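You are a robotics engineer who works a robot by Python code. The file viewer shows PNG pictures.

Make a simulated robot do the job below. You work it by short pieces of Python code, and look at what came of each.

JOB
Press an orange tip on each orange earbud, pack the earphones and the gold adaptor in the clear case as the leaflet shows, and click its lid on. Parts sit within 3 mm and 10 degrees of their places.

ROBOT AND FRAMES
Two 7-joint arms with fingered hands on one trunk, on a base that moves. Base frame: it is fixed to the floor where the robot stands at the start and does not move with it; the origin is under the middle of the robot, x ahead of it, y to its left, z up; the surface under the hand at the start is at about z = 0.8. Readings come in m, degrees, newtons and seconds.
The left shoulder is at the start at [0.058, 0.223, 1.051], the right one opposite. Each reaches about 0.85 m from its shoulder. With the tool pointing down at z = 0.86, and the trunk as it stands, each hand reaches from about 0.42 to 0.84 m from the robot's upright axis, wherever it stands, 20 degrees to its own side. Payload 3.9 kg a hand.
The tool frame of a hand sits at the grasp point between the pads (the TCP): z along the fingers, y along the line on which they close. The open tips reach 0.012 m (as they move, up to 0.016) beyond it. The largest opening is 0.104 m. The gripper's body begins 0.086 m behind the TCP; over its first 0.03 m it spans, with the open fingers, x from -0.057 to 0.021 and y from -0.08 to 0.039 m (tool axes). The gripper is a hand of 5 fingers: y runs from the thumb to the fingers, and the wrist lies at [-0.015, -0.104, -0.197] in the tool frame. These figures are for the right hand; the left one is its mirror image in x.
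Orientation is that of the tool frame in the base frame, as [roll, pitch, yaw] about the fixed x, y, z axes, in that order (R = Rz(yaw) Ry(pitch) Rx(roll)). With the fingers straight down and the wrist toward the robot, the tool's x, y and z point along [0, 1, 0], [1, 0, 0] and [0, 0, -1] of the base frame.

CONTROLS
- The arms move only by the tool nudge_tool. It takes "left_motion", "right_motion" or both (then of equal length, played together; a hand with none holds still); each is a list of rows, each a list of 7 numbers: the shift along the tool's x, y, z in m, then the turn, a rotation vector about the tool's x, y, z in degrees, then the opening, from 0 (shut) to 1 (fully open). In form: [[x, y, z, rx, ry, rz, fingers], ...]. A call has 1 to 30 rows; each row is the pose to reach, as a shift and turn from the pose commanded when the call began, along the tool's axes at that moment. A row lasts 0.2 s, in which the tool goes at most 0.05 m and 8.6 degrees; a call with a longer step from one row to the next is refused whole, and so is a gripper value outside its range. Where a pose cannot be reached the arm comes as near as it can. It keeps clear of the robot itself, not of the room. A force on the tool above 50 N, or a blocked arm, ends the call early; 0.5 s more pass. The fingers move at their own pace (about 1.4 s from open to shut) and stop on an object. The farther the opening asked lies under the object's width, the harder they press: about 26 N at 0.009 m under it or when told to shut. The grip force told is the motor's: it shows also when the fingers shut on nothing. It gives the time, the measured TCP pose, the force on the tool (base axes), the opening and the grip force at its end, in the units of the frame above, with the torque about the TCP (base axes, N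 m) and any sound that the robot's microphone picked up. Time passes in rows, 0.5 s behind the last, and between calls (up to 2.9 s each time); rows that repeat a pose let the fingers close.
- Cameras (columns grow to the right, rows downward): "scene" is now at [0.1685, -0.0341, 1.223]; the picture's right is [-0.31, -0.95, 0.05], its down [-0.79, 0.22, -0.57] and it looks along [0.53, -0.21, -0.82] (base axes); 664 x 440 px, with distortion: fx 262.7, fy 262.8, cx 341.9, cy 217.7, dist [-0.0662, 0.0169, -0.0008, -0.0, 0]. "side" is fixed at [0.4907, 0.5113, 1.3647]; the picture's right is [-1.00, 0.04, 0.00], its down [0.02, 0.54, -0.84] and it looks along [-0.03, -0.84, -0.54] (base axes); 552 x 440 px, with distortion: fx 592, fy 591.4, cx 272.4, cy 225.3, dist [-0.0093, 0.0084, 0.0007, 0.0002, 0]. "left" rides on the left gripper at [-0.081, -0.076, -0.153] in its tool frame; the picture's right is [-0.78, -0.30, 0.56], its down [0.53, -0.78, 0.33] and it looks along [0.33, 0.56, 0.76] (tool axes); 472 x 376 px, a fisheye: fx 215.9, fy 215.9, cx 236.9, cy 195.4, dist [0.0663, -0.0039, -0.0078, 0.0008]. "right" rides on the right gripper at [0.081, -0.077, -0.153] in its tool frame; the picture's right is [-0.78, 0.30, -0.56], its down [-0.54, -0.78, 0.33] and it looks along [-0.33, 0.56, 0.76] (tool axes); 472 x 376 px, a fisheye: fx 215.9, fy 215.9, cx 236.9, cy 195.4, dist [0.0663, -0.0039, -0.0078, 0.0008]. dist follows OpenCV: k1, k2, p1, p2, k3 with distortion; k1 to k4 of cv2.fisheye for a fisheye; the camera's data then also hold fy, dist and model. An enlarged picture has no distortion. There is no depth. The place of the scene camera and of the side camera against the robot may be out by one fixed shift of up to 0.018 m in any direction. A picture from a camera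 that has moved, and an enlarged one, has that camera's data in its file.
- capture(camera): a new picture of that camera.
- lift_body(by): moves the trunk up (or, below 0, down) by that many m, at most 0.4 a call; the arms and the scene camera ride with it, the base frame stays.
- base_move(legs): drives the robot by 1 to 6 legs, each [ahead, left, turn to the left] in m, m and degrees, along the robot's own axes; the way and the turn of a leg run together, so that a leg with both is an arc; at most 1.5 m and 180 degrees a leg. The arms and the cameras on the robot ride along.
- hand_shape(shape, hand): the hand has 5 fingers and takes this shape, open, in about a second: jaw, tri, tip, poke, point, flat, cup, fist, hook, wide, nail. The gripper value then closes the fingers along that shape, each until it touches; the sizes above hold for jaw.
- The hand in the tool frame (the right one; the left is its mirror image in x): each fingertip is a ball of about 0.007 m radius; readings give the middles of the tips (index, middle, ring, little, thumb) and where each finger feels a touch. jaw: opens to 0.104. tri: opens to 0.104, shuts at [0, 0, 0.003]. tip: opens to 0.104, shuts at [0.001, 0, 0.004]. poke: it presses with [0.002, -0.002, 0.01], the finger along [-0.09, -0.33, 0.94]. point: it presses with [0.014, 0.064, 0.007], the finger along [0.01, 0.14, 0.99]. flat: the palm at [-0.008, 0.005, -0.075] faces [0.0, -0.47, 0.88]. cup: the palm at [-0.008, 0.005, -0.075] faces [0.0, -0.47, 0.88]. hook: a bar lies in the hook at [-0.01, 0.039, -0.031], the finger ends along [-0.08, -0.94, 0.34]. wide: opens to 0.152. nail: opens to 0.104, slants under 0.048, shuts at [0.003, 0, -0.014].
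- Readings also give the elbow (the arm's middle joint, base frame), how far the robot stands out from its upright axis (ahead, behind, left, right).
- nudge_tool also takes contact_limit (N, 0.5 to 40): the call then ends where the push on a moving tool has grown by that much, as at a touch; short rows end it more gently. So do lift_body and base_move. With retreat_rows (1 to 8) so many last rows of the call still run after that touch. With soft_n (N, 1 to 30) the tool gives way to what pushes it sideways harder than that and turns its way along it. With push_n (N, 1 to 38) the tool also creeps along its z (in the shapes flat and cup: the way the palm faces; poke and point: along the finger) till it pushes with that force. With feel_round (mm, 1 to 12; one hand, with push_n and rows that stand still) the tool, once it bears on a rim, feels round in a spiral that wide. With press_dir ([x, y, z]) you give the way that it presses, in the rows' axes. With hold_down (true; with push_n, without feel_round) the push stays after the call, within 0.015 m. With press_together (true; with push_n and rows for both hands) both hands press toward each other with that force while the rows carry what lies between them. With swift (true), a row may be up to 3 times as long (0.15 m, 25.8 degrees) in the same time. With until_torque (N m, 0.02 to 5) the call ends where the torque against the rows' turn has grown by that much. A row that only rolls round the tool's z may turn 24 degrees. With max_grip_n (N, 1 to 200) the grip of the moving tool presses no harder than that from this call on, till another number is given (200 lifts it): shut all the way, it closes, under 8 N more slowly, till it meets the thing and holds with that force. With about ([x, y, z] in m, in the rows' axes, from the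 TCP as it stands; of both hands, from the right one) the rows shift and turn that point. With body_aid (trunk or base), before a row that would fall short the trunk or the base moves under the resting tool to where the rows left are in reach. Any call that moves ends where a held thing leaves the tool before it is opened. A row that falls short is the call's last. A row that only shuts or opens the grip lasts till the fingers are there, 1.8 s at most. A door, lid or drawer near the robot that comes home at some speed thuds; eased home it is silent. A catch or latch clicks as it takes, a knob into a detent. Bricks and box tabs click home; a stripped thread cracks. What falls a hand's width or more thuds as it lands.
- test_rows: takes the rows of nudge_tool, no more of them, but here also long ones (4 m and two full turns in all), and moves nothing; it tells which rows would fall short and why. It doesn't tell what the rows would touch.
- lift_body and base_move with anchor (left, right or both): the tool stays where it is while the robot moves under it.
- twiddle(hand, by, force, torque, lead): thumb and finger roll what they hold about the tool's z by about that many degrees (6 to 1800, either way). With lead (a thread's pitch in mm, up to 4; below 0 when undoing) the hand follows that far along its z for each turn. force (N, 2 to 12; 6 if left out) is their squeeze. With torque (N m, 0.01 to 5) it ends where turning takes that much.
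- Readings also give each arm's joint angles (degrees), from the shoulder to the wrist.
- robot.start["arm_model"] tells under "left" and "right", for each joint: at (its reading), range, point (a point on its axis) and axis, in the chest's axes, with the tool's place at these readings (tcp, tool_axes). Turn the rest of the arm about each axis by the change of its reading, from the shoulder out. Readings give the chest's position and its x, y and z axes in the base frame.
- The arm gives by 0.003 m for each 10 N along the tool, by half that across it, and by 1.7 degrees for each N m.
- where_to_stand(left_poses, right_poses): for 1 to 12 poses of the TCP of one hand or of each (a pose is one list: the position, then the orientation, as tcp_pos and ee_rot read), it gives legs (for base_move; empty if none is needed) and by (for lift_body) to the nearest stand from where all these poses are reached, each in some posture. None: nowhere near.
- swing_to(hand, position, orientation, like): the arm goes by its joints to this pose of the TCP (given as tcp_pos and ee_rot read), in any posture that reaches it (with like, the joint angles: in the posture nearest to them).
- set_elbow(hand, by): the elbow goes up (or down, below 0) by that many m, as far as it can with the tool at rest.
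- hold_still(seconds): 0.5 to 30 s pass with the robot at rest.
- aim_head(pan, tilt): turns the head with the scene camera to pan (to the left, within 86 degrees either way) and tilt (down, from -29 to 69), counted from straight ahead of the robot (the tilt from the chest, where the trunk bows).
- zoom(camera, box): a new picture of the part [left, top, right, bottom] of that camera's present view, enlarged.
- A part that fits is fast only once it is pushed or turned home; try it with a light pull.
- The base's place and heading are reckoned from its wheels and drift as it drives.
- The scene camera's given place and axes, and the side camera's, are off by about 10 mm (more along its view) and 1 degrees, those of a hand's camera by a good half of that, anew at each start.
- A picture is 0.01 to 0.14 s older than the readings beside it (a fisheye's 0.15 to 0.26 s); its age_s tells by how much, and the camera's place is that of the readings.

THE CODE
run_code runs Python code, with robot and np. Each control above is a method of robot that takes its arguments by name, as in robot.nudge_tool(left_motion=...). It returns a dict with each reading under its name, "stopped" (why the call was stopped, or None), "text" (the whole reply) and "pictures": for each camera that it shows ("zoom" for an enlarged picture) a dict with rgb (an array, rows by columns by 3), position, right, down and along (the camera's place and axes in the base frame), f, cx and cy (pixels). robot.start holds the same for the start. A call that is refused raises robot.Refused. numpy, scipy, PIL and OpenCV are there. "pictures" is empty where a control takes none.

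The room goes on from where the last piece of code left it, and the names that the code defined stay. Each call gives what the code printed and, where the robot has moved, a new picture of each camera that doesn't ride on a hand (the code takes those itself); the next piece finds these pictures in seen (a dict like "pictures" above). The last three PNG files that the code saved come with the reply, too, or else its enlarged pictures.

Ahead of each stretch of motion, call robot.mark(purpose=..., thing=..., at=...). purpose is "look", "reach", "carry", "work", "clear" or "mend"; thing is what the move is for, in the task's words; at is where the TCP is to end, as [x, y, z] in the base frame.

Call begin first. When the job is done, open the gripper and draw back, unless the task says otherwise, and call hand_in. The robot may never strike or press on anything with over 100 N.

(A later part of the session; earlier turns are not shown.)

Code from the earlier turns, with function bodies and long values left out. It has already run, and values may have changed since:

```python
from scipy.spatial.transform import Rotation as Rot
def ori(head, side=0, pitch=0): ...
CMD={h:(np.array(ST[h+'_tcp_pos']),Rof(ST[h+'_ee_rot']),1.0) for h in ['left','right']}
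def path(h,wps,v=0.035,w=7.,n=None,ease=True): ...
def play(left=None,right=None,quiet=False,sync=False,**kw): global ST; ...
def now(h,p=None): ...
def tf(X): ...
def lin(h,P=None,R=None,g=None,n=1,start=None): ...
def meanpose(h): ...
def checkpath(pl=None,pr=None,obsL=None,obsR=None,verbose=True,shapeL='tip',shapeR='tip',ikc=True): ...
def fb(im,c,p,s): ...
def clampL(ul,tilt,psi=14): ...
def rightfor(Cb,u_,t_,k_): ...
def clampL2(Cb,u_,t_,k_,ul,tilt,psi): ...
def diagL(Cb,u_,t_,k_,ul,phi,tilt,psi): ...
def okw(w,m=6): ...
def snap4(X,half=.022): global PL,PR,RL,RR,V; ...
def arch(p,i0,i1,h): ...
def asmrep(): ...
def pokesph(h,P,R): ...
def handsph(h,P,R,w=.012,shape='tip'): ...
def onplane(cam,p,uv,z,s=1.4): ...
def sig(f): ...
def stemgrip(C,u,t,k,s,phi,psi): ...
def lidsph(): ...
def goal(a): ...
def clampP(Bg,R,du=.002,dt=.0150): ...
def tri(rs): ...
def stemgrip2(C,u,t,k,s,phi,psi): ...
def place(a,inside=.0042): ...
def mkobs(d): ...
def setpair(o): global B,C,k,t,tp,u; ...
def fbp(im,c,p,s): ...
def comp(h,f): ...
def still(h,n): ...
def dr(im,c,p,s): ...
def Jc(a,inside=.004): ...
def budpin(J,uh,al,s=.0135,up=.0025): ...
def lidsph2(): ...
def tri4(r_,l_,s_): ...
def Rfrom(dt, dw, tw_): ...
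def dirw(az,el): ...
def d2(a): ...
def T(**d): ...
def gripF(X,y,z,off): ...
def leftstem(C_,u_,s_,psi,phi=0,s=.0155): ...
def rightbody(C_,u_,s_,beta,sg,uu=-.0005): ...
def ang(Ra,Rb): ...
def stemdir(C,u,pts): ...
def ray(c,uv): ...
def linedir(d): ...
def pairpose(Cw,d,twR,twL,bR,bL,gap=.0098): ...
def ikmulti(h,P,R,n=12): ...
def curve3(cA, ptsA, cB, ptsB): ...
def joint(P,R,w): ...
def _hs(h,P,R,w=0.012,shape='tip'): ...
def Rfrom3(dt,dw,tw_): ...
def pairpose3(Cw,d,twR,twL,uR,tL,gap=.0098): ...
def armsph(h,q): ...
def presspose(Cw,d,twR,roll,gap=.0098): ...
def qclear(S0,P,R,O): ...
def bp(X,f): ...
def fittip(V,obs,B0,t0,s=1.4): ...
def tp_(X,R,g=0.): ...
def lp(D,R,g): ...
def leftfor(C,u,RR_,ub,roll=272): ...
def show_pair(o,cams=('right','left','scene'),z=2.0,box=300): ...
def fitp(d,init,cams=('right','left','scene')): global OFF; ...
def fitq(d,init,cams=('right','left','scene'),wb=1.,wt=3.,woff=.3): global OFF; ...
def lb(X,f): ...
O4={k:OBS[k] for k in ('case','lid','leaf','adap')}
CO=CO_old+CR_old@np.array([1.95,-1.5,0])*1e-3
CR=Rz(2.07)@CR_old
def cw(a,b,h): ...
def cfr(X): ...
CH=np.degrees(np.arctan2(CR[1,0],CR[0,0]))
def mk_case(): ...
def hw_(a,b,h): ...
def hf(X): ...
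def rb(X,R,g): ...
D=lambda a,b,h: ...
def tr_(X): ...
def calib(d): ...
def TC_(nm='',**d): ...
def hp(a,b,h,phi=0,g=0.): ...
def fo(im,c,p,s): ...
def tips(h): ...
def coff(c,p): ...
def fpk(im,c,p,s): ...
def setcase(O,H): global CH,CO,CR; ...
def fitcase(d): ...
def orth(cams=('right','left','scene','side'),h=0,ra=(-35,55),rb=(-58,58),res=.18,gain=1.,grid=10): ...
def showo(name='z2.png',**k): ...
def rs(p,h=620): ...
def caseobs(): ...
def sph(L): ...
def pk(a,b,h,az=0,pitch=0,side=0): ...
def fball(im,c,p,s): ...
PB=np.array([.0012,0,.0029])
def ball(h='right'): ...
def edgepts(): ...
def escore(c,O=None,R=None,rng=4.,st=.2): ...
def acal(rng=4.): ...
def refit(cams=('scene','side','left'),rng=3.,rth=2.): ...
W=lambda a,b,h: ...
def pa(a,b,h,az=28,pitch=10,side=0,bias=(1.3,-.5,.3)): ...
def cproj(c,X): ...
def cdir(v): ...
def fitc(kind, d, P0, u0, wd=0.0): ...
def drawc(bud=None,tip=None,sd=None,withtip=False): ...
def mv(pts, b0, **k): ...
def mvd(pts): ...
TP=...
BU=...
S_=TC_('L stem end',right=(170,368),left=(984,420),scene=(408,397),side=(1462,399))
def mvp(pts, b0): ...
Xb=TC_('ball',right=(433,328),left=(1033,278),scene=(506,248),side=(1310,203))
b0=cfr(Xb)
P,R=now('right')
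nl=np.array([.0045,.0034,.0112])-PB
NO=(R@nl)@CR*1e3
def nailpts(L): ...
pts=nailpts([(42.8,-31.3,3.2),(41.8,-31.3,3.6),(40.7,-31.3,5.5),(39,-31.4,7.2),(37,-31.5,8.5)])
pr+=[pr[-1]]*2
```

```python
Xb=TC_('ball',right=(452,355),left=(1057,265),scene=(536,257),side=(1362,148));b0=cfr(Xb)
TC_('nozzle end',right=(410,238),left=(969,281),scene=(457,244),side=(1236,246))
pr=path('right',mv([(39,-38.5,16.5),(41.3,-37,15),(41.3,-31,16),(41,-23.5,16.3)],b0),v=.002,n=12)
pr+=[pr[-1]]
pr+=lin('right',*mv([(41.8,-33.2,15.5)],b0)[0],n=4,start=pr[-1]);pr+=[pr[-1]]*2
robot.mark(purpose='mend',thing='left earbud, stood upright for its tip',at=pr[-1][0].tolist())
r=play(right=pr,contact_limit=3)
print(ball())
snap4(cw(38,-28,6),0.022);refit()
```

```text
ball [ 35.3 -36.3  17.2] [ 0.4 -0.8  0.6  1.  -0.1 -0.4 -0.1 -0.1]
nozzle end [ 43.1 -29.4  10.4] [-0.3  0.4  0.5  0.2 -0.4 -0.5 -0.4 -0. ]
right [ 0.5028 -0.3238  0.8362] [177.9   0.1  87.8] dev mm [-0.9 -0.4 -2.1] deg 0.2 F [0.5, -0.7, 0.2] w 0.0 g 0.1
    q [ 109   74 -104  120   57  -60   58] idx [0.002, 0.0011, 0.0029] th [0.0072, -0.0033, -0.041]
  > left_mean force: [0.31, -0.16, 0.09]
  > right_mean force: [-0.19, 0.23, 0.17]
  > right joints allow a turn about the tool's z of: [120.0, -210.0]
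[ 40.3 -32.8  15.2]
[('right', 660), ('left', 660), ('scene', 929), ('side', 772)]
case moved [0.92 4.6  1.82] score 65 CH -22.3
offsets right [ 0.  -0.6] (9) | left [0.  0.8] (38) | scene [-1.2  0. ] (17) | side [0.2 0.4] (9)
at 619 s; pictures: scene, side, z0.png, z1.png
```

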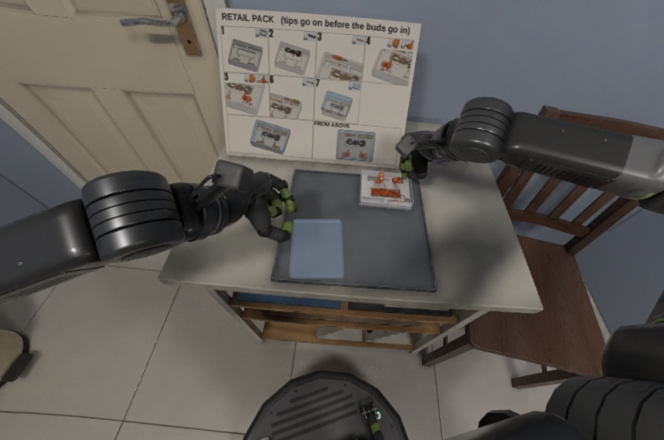

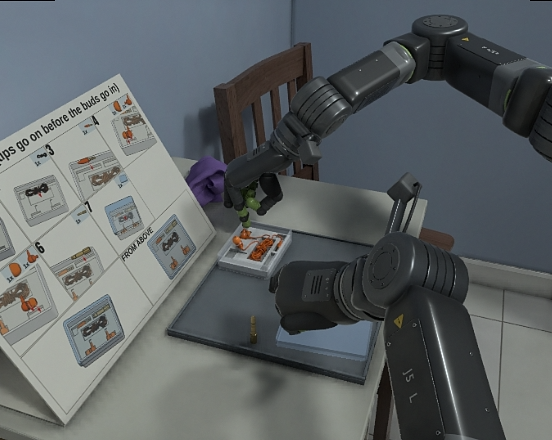

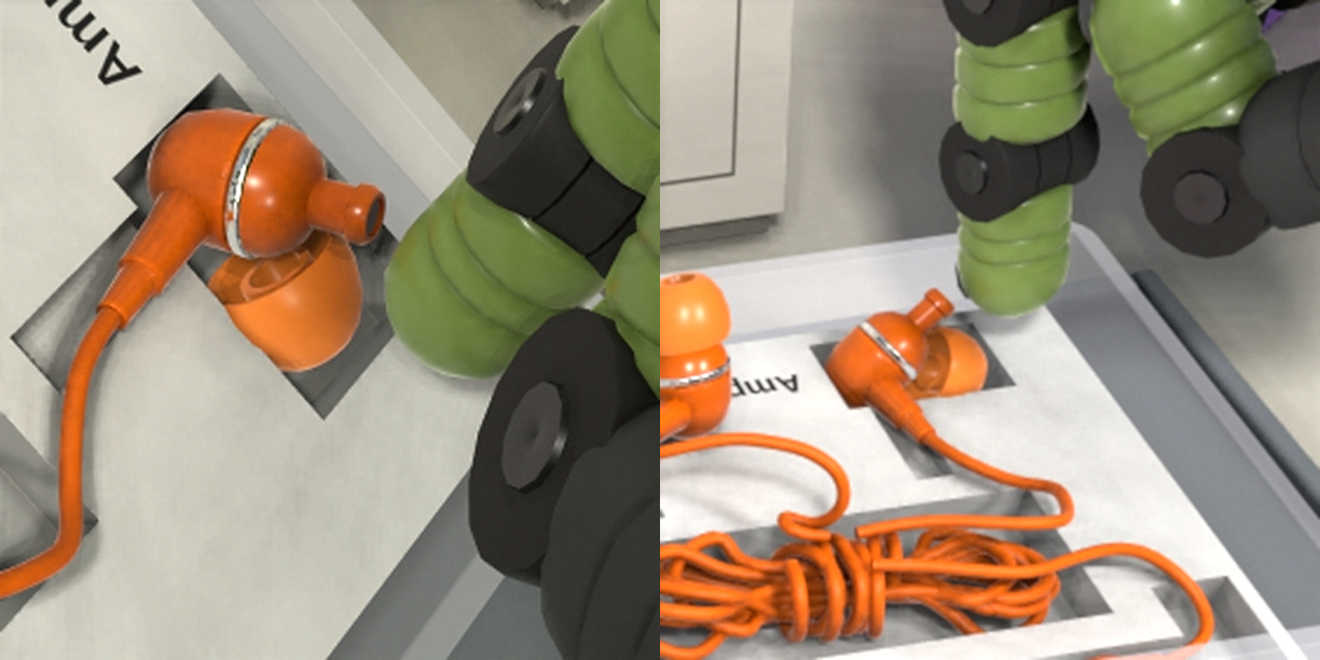

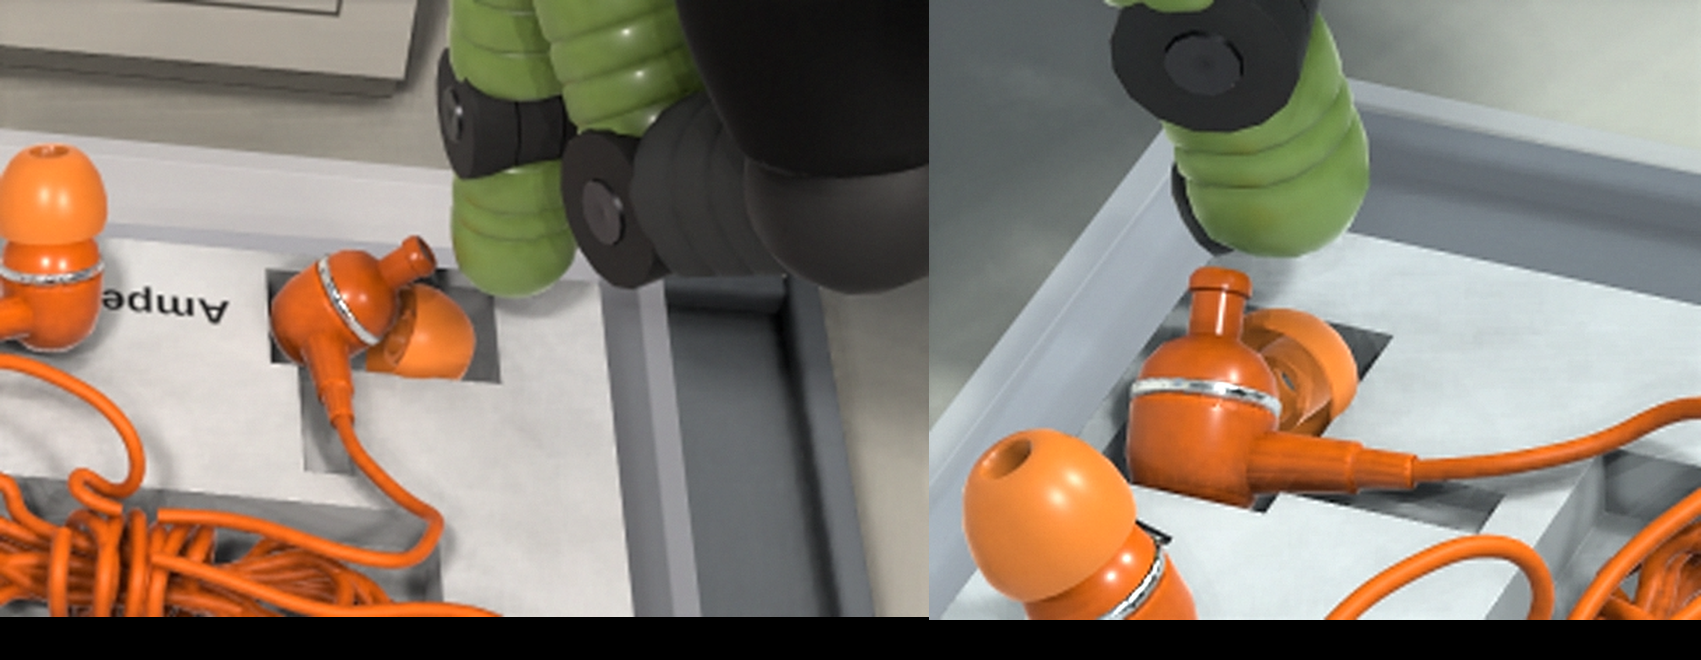

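```python
Xb=TC_('ball',right=(468,297),left=(1012,262),scene=(512,233),side=(1277,165));b0=cfr(Xb)
TC_('nozzle end',right=(374,214),left=(940,297),scene=(422,255),side=(1220,275))
pr=path('right',mvp([(40.3,-40.5,13,22,5),(40.3,-39.8,10,22,8)],b0),v=.002,w=3,n=5);pr+=[pr[-1]]*2
r=play(right=pr,contact_limit=2)
print(ball())
snap4(cw(38,-28,6),0.022);refit()
```

```text
ball [ 41.3 -38.6  14.7] [ 0.2 -0.7  0.6  0.8 -0.1 -0.3 -0.1 -0. ]
nozzle end [ 42.5 -30.1   9.6] [-0.2  0.1  0.3  0.4 -0.1 -0.7 -0.2  0.1]
right [ 0.5021 -0.3241  0.8327] [171.9  -0.1  89.6] dev mm [-0.   0.  -0.9] deg 0.2 F [-0.3, -0.3, 0.0] w 0.0 g 0.1
    q [ 107   78 -105  124   48  -55   61] idx [0.0024, 0.0003, 0.0024] th [0.0072, -0.0033, -0.041]
  > left_mean force: [0.12, -0.39, 0.14]
  > right_mean force: [-0.02, -0.05, -0.03]
  > right joints allow a turn about the tool's z of: [120.0, -210.0]
[ 37.1 -39.3  10.4]
[('right', 660), ('left', 660), ('scene', 929), ('side', 772)]
case moved [ 0.05  0.55 -0.1 ] score 66 CH -22.4
offsets right [-0.2 -0.8] (7) | left [0.  0.6] (39) | scene [-1.2  0. ] (17) | side [0.4 0.2] (9)
at 621 s; pictures: scene, side, z0.png, z1.png
```

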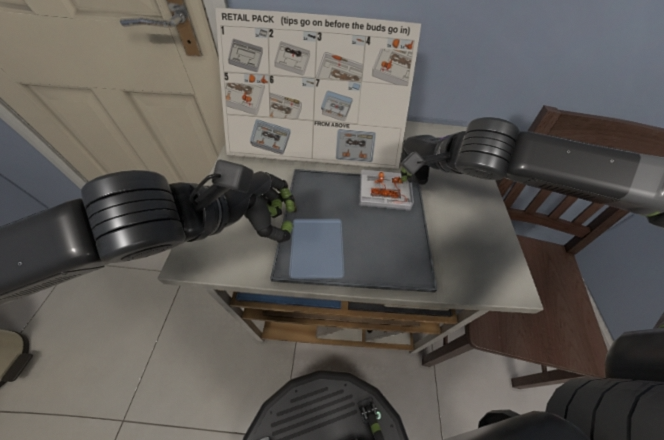

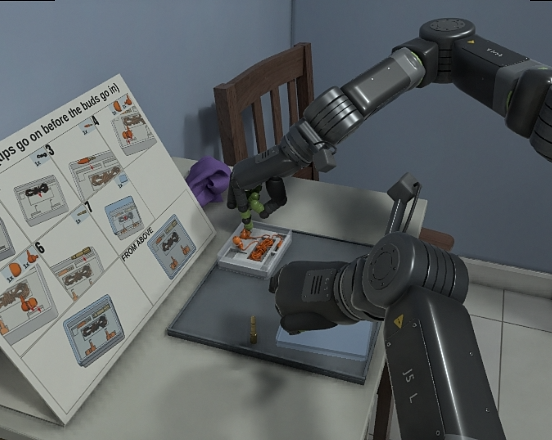

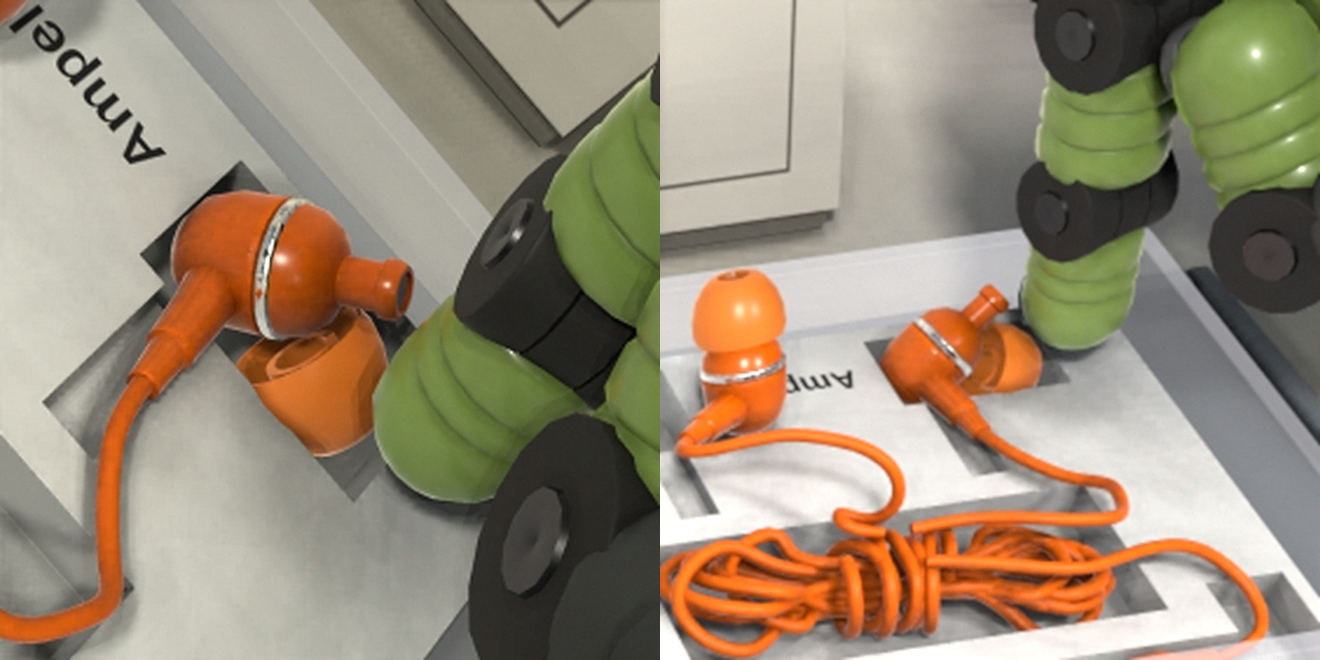

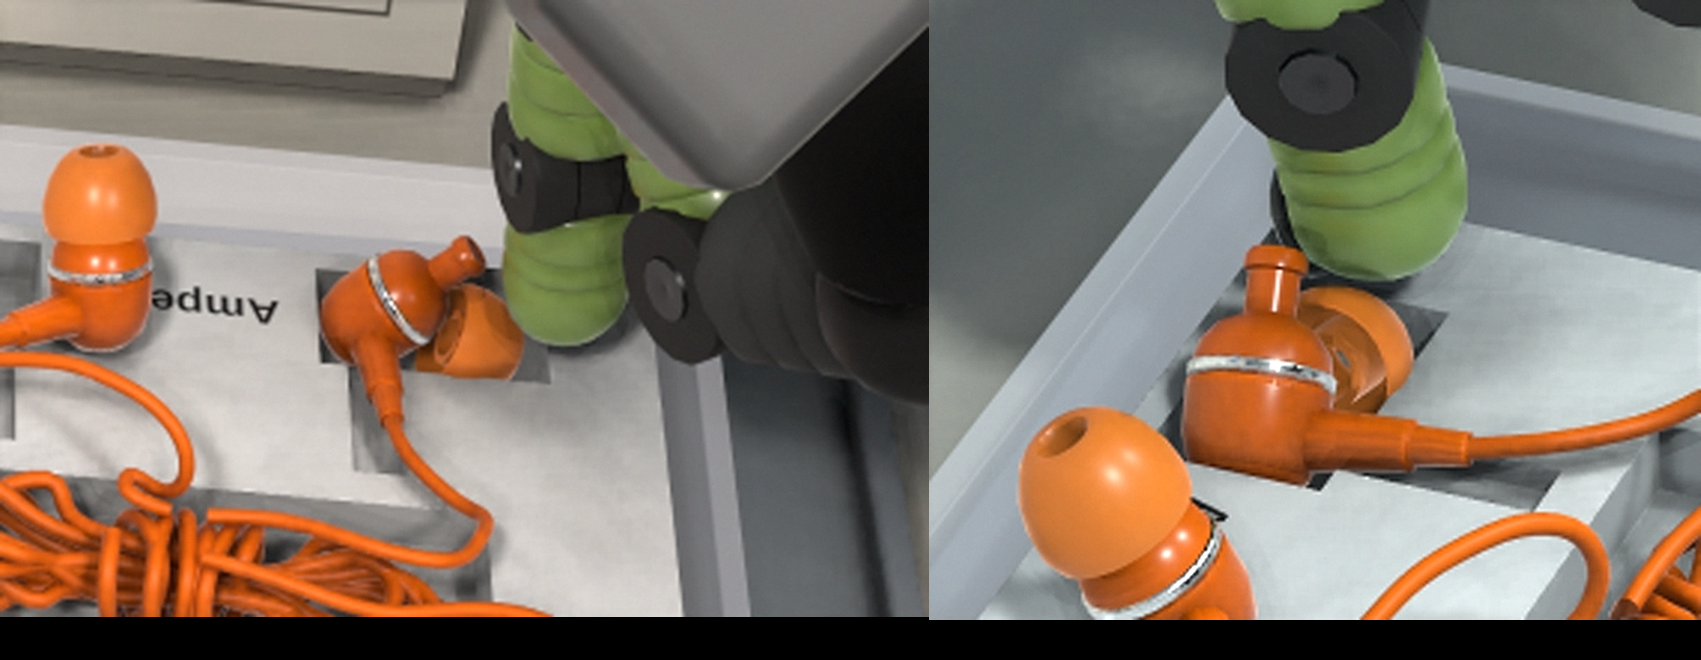

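```python
Xb=TC_('ball',right=(456,422),left=(1077,293),scene=(565,283),side=(1378,188));b0=cfr(Xb)
pr=path('right',mv([(40.7,-39,10.1),(41,-37.2,10.9),(41,-34.8,12.6),(40.8,-31.8,13.6),(40.5,-28.5,13.8),(40,-24,14.3),(39,-19,14.5)],b0),v=.0012,n=20);pr+=[pr[-1]]*2
robot.mark(purpose='mend',thing='left earbud, rolled out of its pocket to free the tip',at=pr[-1][0].tolist())
r=play(right=pr,contact_limit=3)
print(ball())
snap4(cw(36,-20,6),0.028);refit(rng=6)
```

```text
ball [ 38.4 -40.4  10.3] [ 0.6 -0.8  0.3  1.1  0.  -0.4  0.  -0.1]
right [ 0.5104 -0.3038  0.8393] [172.1   0.1  89.7] dev mm [0. 0. 0.] deg 0.0 F [-1.3, -1.3, 2.1] w 0.0 g 0.0
    q [ 106   74 -103  123   48  -58   64] idx [0.0017, 0.002, 0.0027] th [0.0072, -0.0033, -0.041]
  > left_mean force: [0.01, -0.1, -0.11]
  > right_mean force: [-0.96, -1.43, 2.25]
  > right_touch: [[0.0051, 0.0033, 0.0085], -, -, -, -]
  > right joints allow a turn about the tool's z of: [120.0, -210.0]
  > stopped in row 22 (right hand): the force on the tool changed by as much as was asked; the commanded pose now lies on the row's line, as far along as the tool got
STOPPED stopped in row 22 (right hand): the force on the tool changed by as much as was asked; the commanded pose now lies on the row's line, as far along as the tool got
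[ 37.2 -20.3  17.3]
[('right', 660), ('left', 660), ('scene', 929), ('side', 772)]
case moved [0.19 5.65 1.72] score 84 CH -20.6
offsets right [0.8 0.2] (11) | left [-0.2  0.8] (42) | scene [-1.  0.] (21) | side [0.2 0.4] (20)
at 626 s; pictures: scene, side, z0.png, z1.png
```

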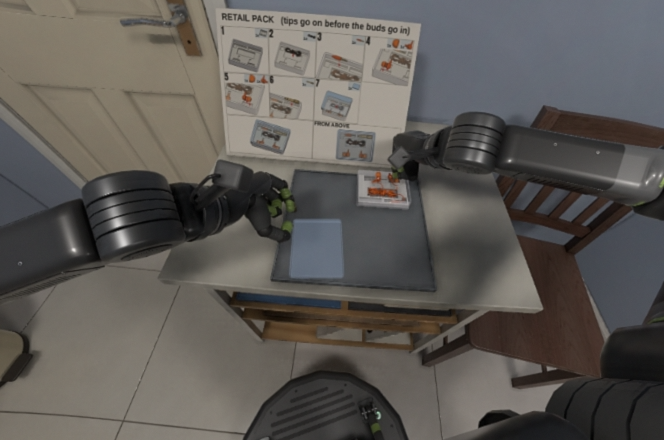

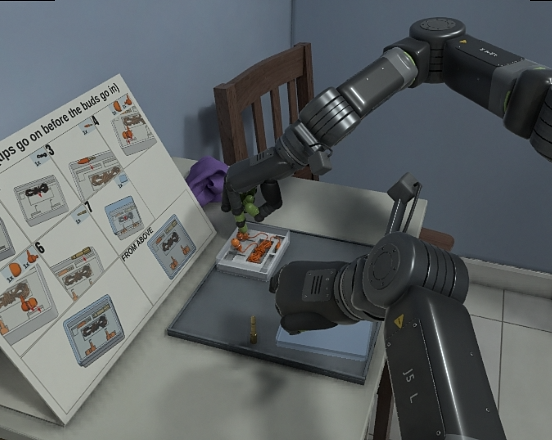

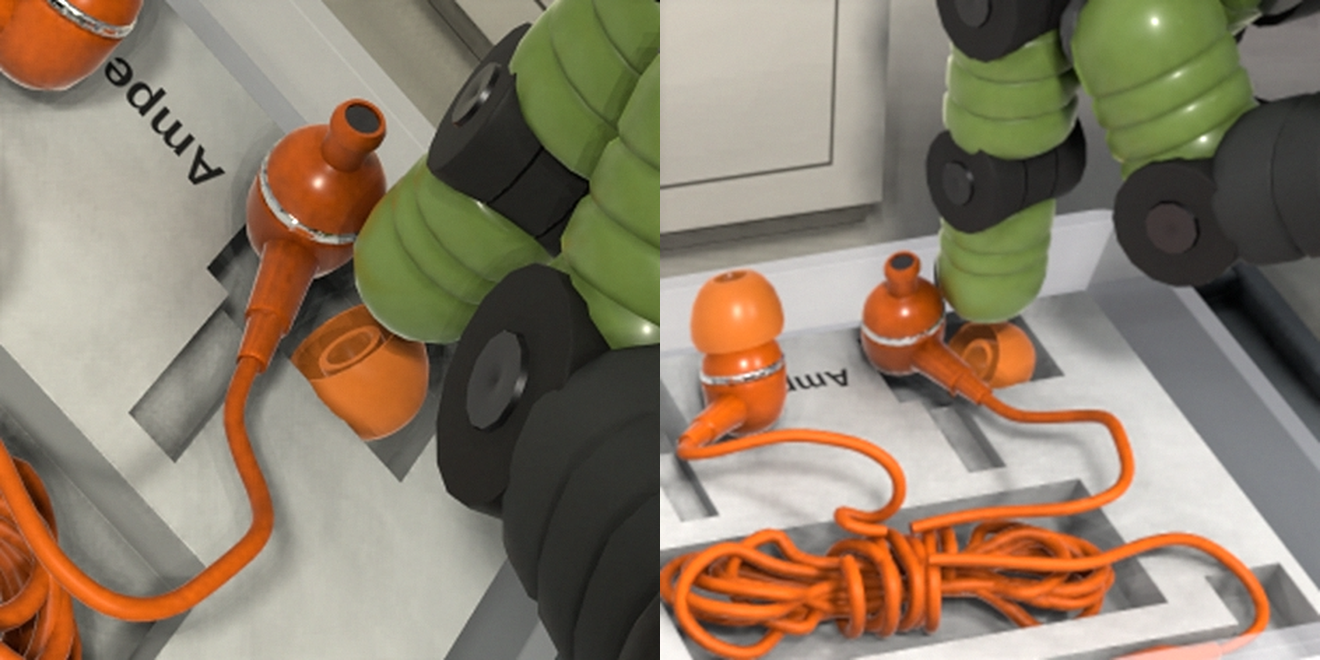

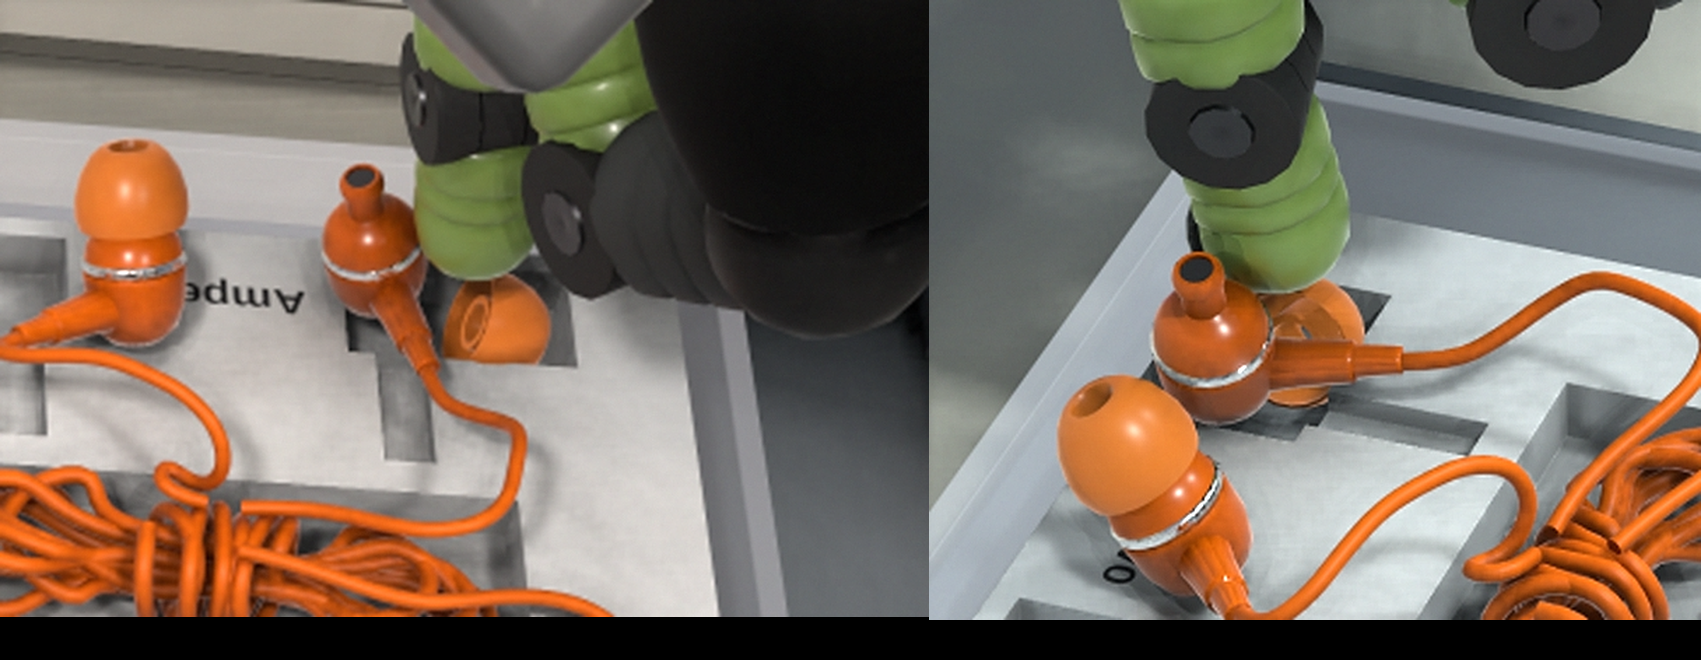

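```python
Xb=TC_('ball',right=(432,265),left=(993,267),scene=(473,220),side=(1274,218));b0=cfr(Xb)
BU=fitc('bud',{'right':{'end':(362,118),'body':[(247,210),(255,178),(280,143),(320,124),(378,165),(386,195),(252,245),(330,274)]},
 'left':{'end':(903,260),'body':[(861,335),(866,305),(880,285),(937,290),(945,325),(890,374),(868,358)]},
 'scene':{'end':(362,176),'body':[(322,250),(327,222),(345,201),(405,205),(426,260),(415,295),(360,318),(333,298)]},
 'side':{'end':(1197,269),'body':[(1151,345),(1158,312),(1172,292),(1255,295),(1274,335),(1262,405),(1225,425),(1185,415),(1162,385)]}},(41,-17,6),(0,0,1))
S_=TC_('L stem end',right=(250,362),left=(988,398),scene=(428,367),side=(1402,358))
TP=fitc('tip',{'right':{'sil':[(290,357),(365,441),(400,432),(423,405),(430,370),(425,348)],'basering':[(303,376),(335,378),(370,360),(390,338),(320,322),(355,305)]},
 'left':{'sil':[(1036,355),(1028,333),(1008,322),(1030,376)]},
 'scene':{'sil':[(551,325),(544,298),(525,281),(543,354)],'basering':[(444,335),(452,303),(465,283),(470,355),(487,328),(492,295)]},
 'side':{'sil':[(1364,330),(1354,300),(1335,283)],'basering':[(1343,335),(1330,305),(1310,294)]}},(39,-29,0),(0,-1,-.2))
print('dome centre',cfr(TP[0]+TP[1]*.0027),tf(CO))
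drawc(BU,TP,S_-BU[0])
```

```text
ball [ 38.1 -26.2  16.7] [-0.  -0.5 -0.1  0.8  0.5 -0.7  0.2 -0.1]
bud [ 40.8 -17.4   6.9] [0.007 0.315 0.949] rms 1.98
L stem end [ 24.3 -22.1   6.8] [ 0.   0.1 -0.3 -0.1  0.1  0.   0.2 -0. ]
tip [ 38.4 -28.8   1.3] [-0.022 -0.96  -0.279] rms 1.54
dome centre [ 38.3 -31.4   0.5] [  59.9 -106.2    6.2]
[('right', 660), ('left', 660), ('scene', 929), ('side', 772)]
at 626 s; pictures: z0.png, z1.png
```

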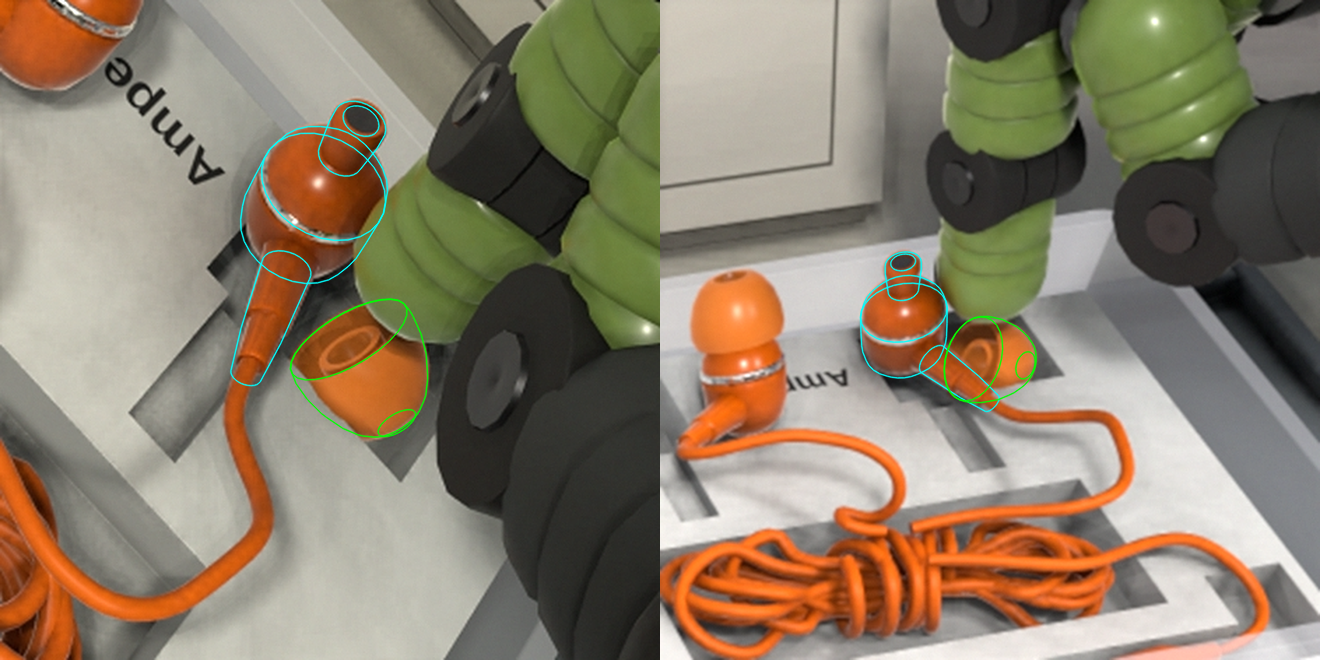

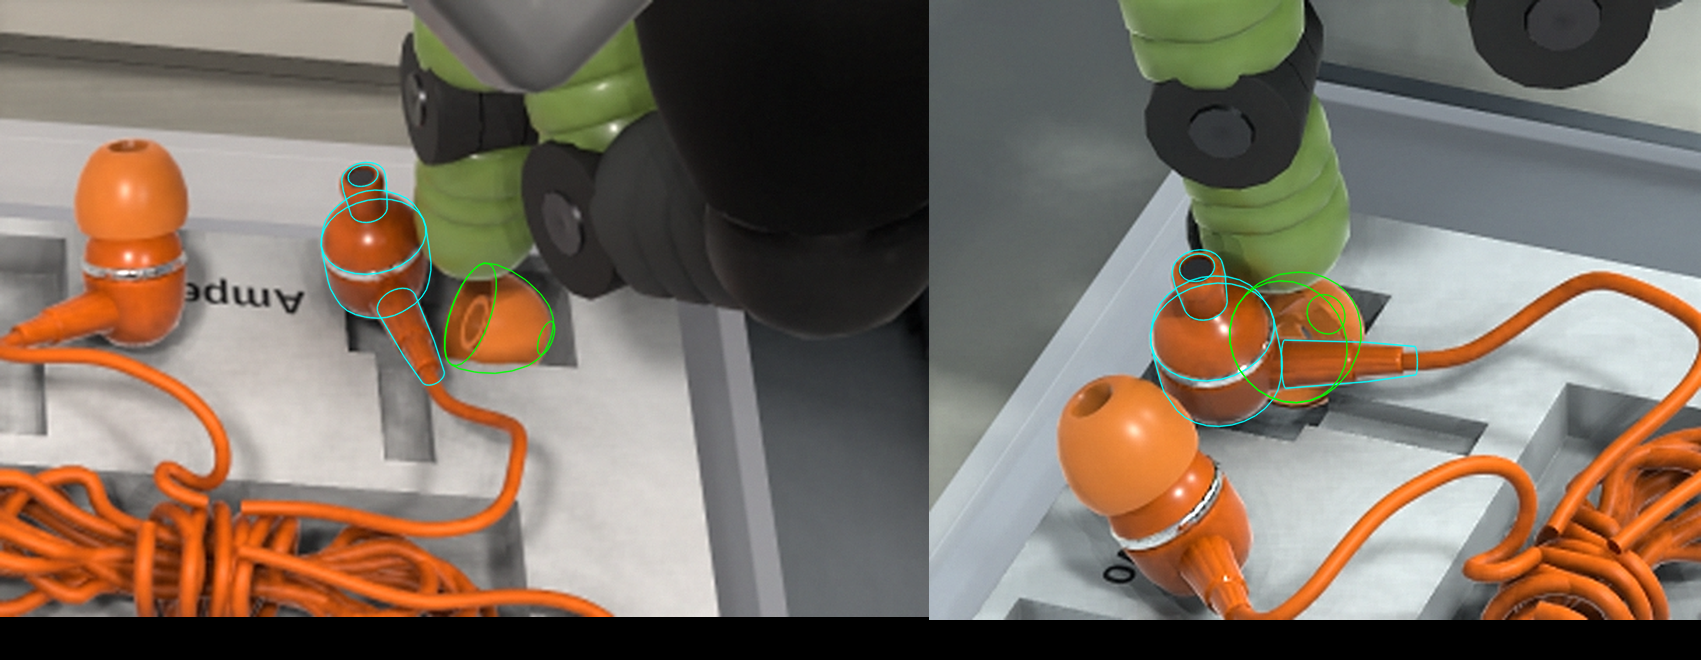

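```python
pr=path('right',mvd([(0,1,1.4),(0,3,2.4),(0,6,2.9),(0,9.5,2.6),(0,11,2.3)]),v=.001,n=13);pr+=[pr[-1]]*2
r=play(right=pr,contact_limit=3)
print(ball())
snap4(cw(36,-18,6),0.028);refit(rng=6)
```

```text
right [ 0.5154 -0.2942  0.8413] [172.2   0.1  89.7] dev mm [ 1.1 -0.7 -0.3] deg 0.1 F [0.2, 0.7, 0.6] w 0.0 g 0.0
    q [ 106   72 -103  123   48  -59   65] idx [0.0024, -0.0016, 0.0032] th [0.0072, -0.0033, -0.041]
  > left_mean force: [0.51, 0.09, -0.06]
  > right_mean force: [-0.03, 0.24, 0.73]
  > right joints allow a turn about the tool's z of: [120.0, -210.0]
[ 37.9 -13.7  18.3]
[('right', 660), ('left', 660), ('scene', 929), ('side', 772)]
case moved [-0.17 -0.03  0.06] score 101 CH -20.6
offsets right [ 0.  -1.4] (12) | left [0.  0.8] (48) | scene [-1.2  0. ] (28) | side [0.2 0.2] (23)
at 630 s; pictures: scene, side, z0.png, z1.png
```

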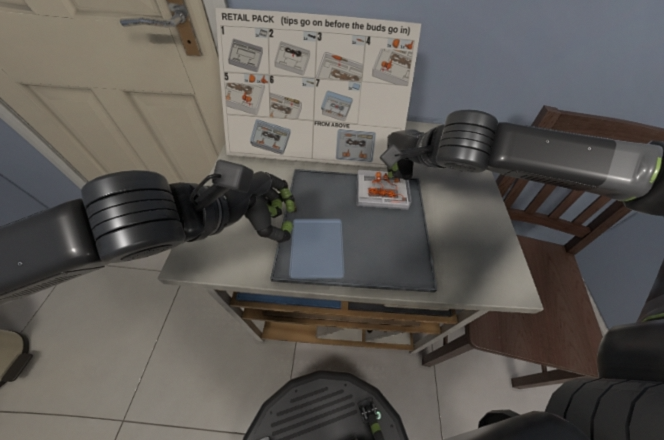

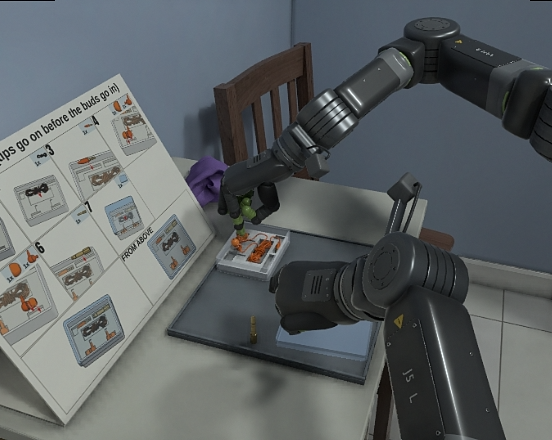

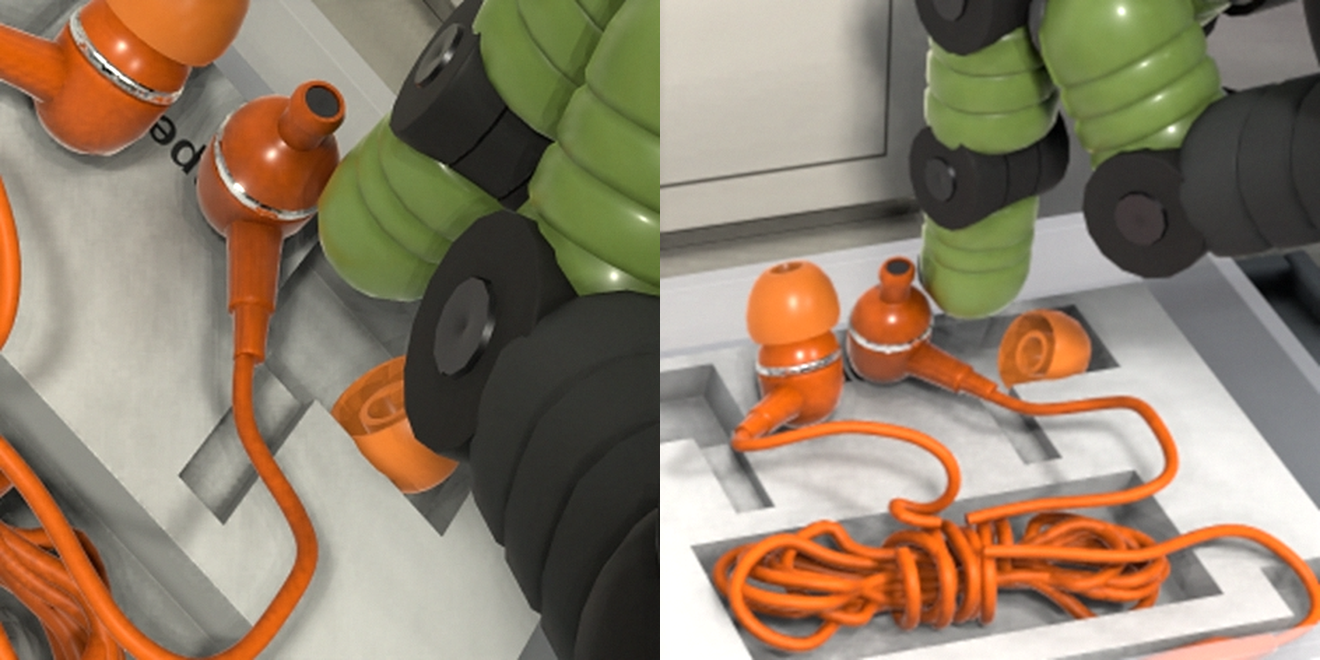

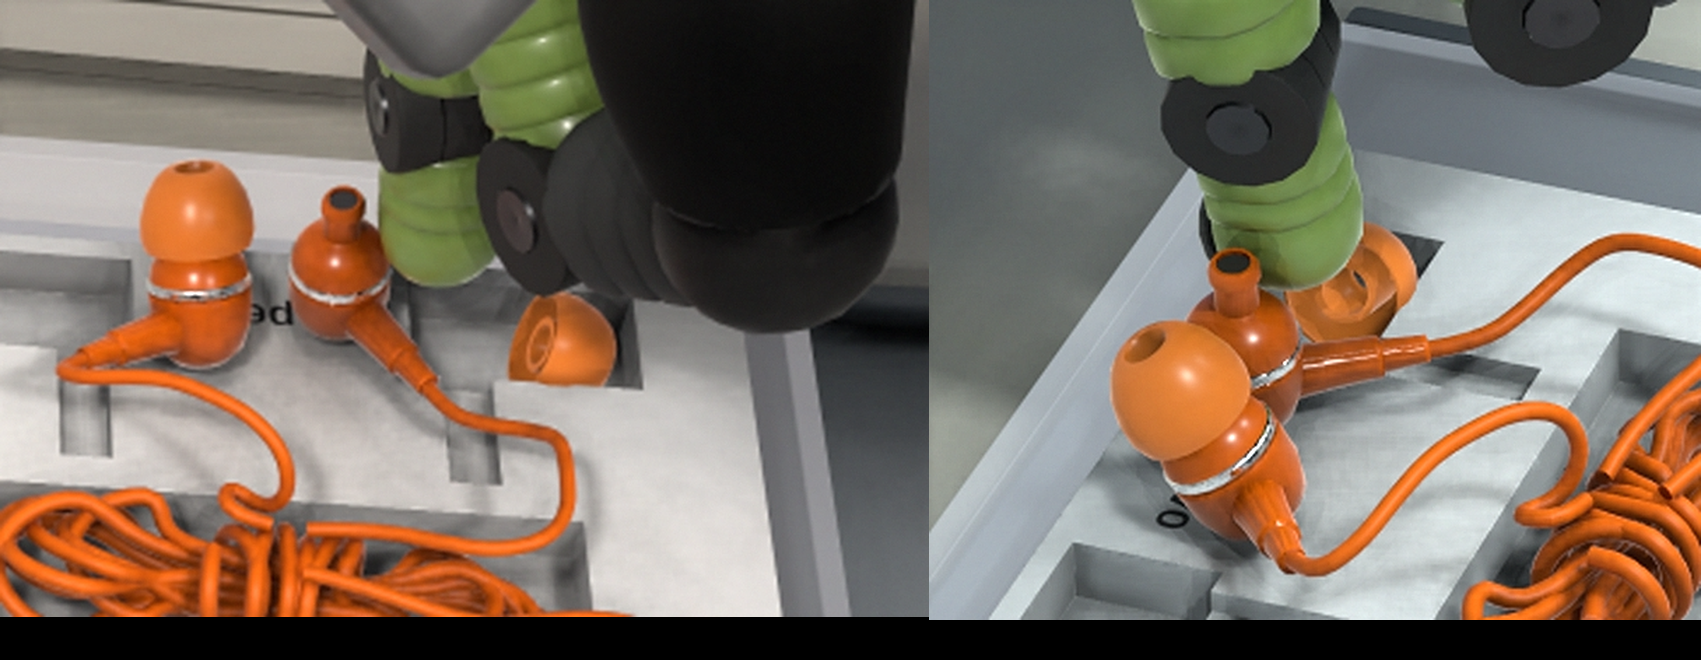

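```python
Xb=TC_('ball',right=(395,222),left=(975,264),scene=(436,228),side=(1287,215));b0=cfr(Xb)
TC_('L nozzle end',right=(321,101),left=(898,266),scene=(344,200),side=(1234,264))
pr=path('right',mvp([(39,-22,18,18,8),(41.3,-32,17,15,8),(41.5,-33,13.3,15,8)],b0),v=.004,w=3,n=8);pr+=[pr[-1]]
robot.mark(purpose='mend',thing='loose orange tip, rolled out of the pocket',at=pr[-1][0].tolist())
r=play(right=pr,contact_limit=2)
r=play(right=still('right',6),push_n=1.3,sync=True)
print(ball())
snap4(cw(36,-30,6),0.022);refit()
```

```text
ball [ 37.7 -14.8  18.1] [ 0.1 -0.5  0.2  0.8  0.2 -0.6  0.1  0. ]
L nozzle end [38.7 -3.7 19.6] [ 0.3  0.3  0.4  0.1 -0.7 -0.2 -0.2  0.1]
right [ 0.5125 -0.3121  0.8365] [171.9  -0.1  84.6] dev mm [ 1.2 -0.2 -0.3] deg 0.2 F [0.1, 0.3, 1.0] w 0.0 g 0.2
    q [ 105   73 -103  123   46  -61   69] idx [0.0024, -0.0016, 0.0032] th [0.0072, -0.0033, -0.041]
  > right joints allow a turn about the tool's z of: [110.0, -220.0]
right [ 0.5106 -0.3127  0.8328] [171.9   0.   84.6] dev mm [0. 0. 0.] deg 0.0 F [0.7, -0.2, 0.8] w 0.0 g 0.0
    q [ 105   73 -103  123   45  -61   69] idx [0.0016, 0.0006, 0.0031] th [0.0072, -0.0033, -0.041]
  > left_mean force: [0.11, -0.03, -0.04]
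  > right_mean force: [0.01, -0.06, 0.44]
  > right_touch: [[0.0045, -0.0004, 0.0082], -, -, -, -]
  > right joints allow a turn about the tool's z of: [110.0, -220.0]
[ 41.7 -33.2  11.5]
[('right', 660), ('left', 660), ('scene', 929), ('side', 772)]
case moved [ 0.11 -0.12 -0.04] score 75 CH -20.6
offsets right [ 0.8 -1.6] (13) | left [0.  0.6] (40) | scene [-1.4  0. ] (23) | side [0.2 0.4] (11)
at 634 s; pictures: scene, side, z0.png, z1.png
```

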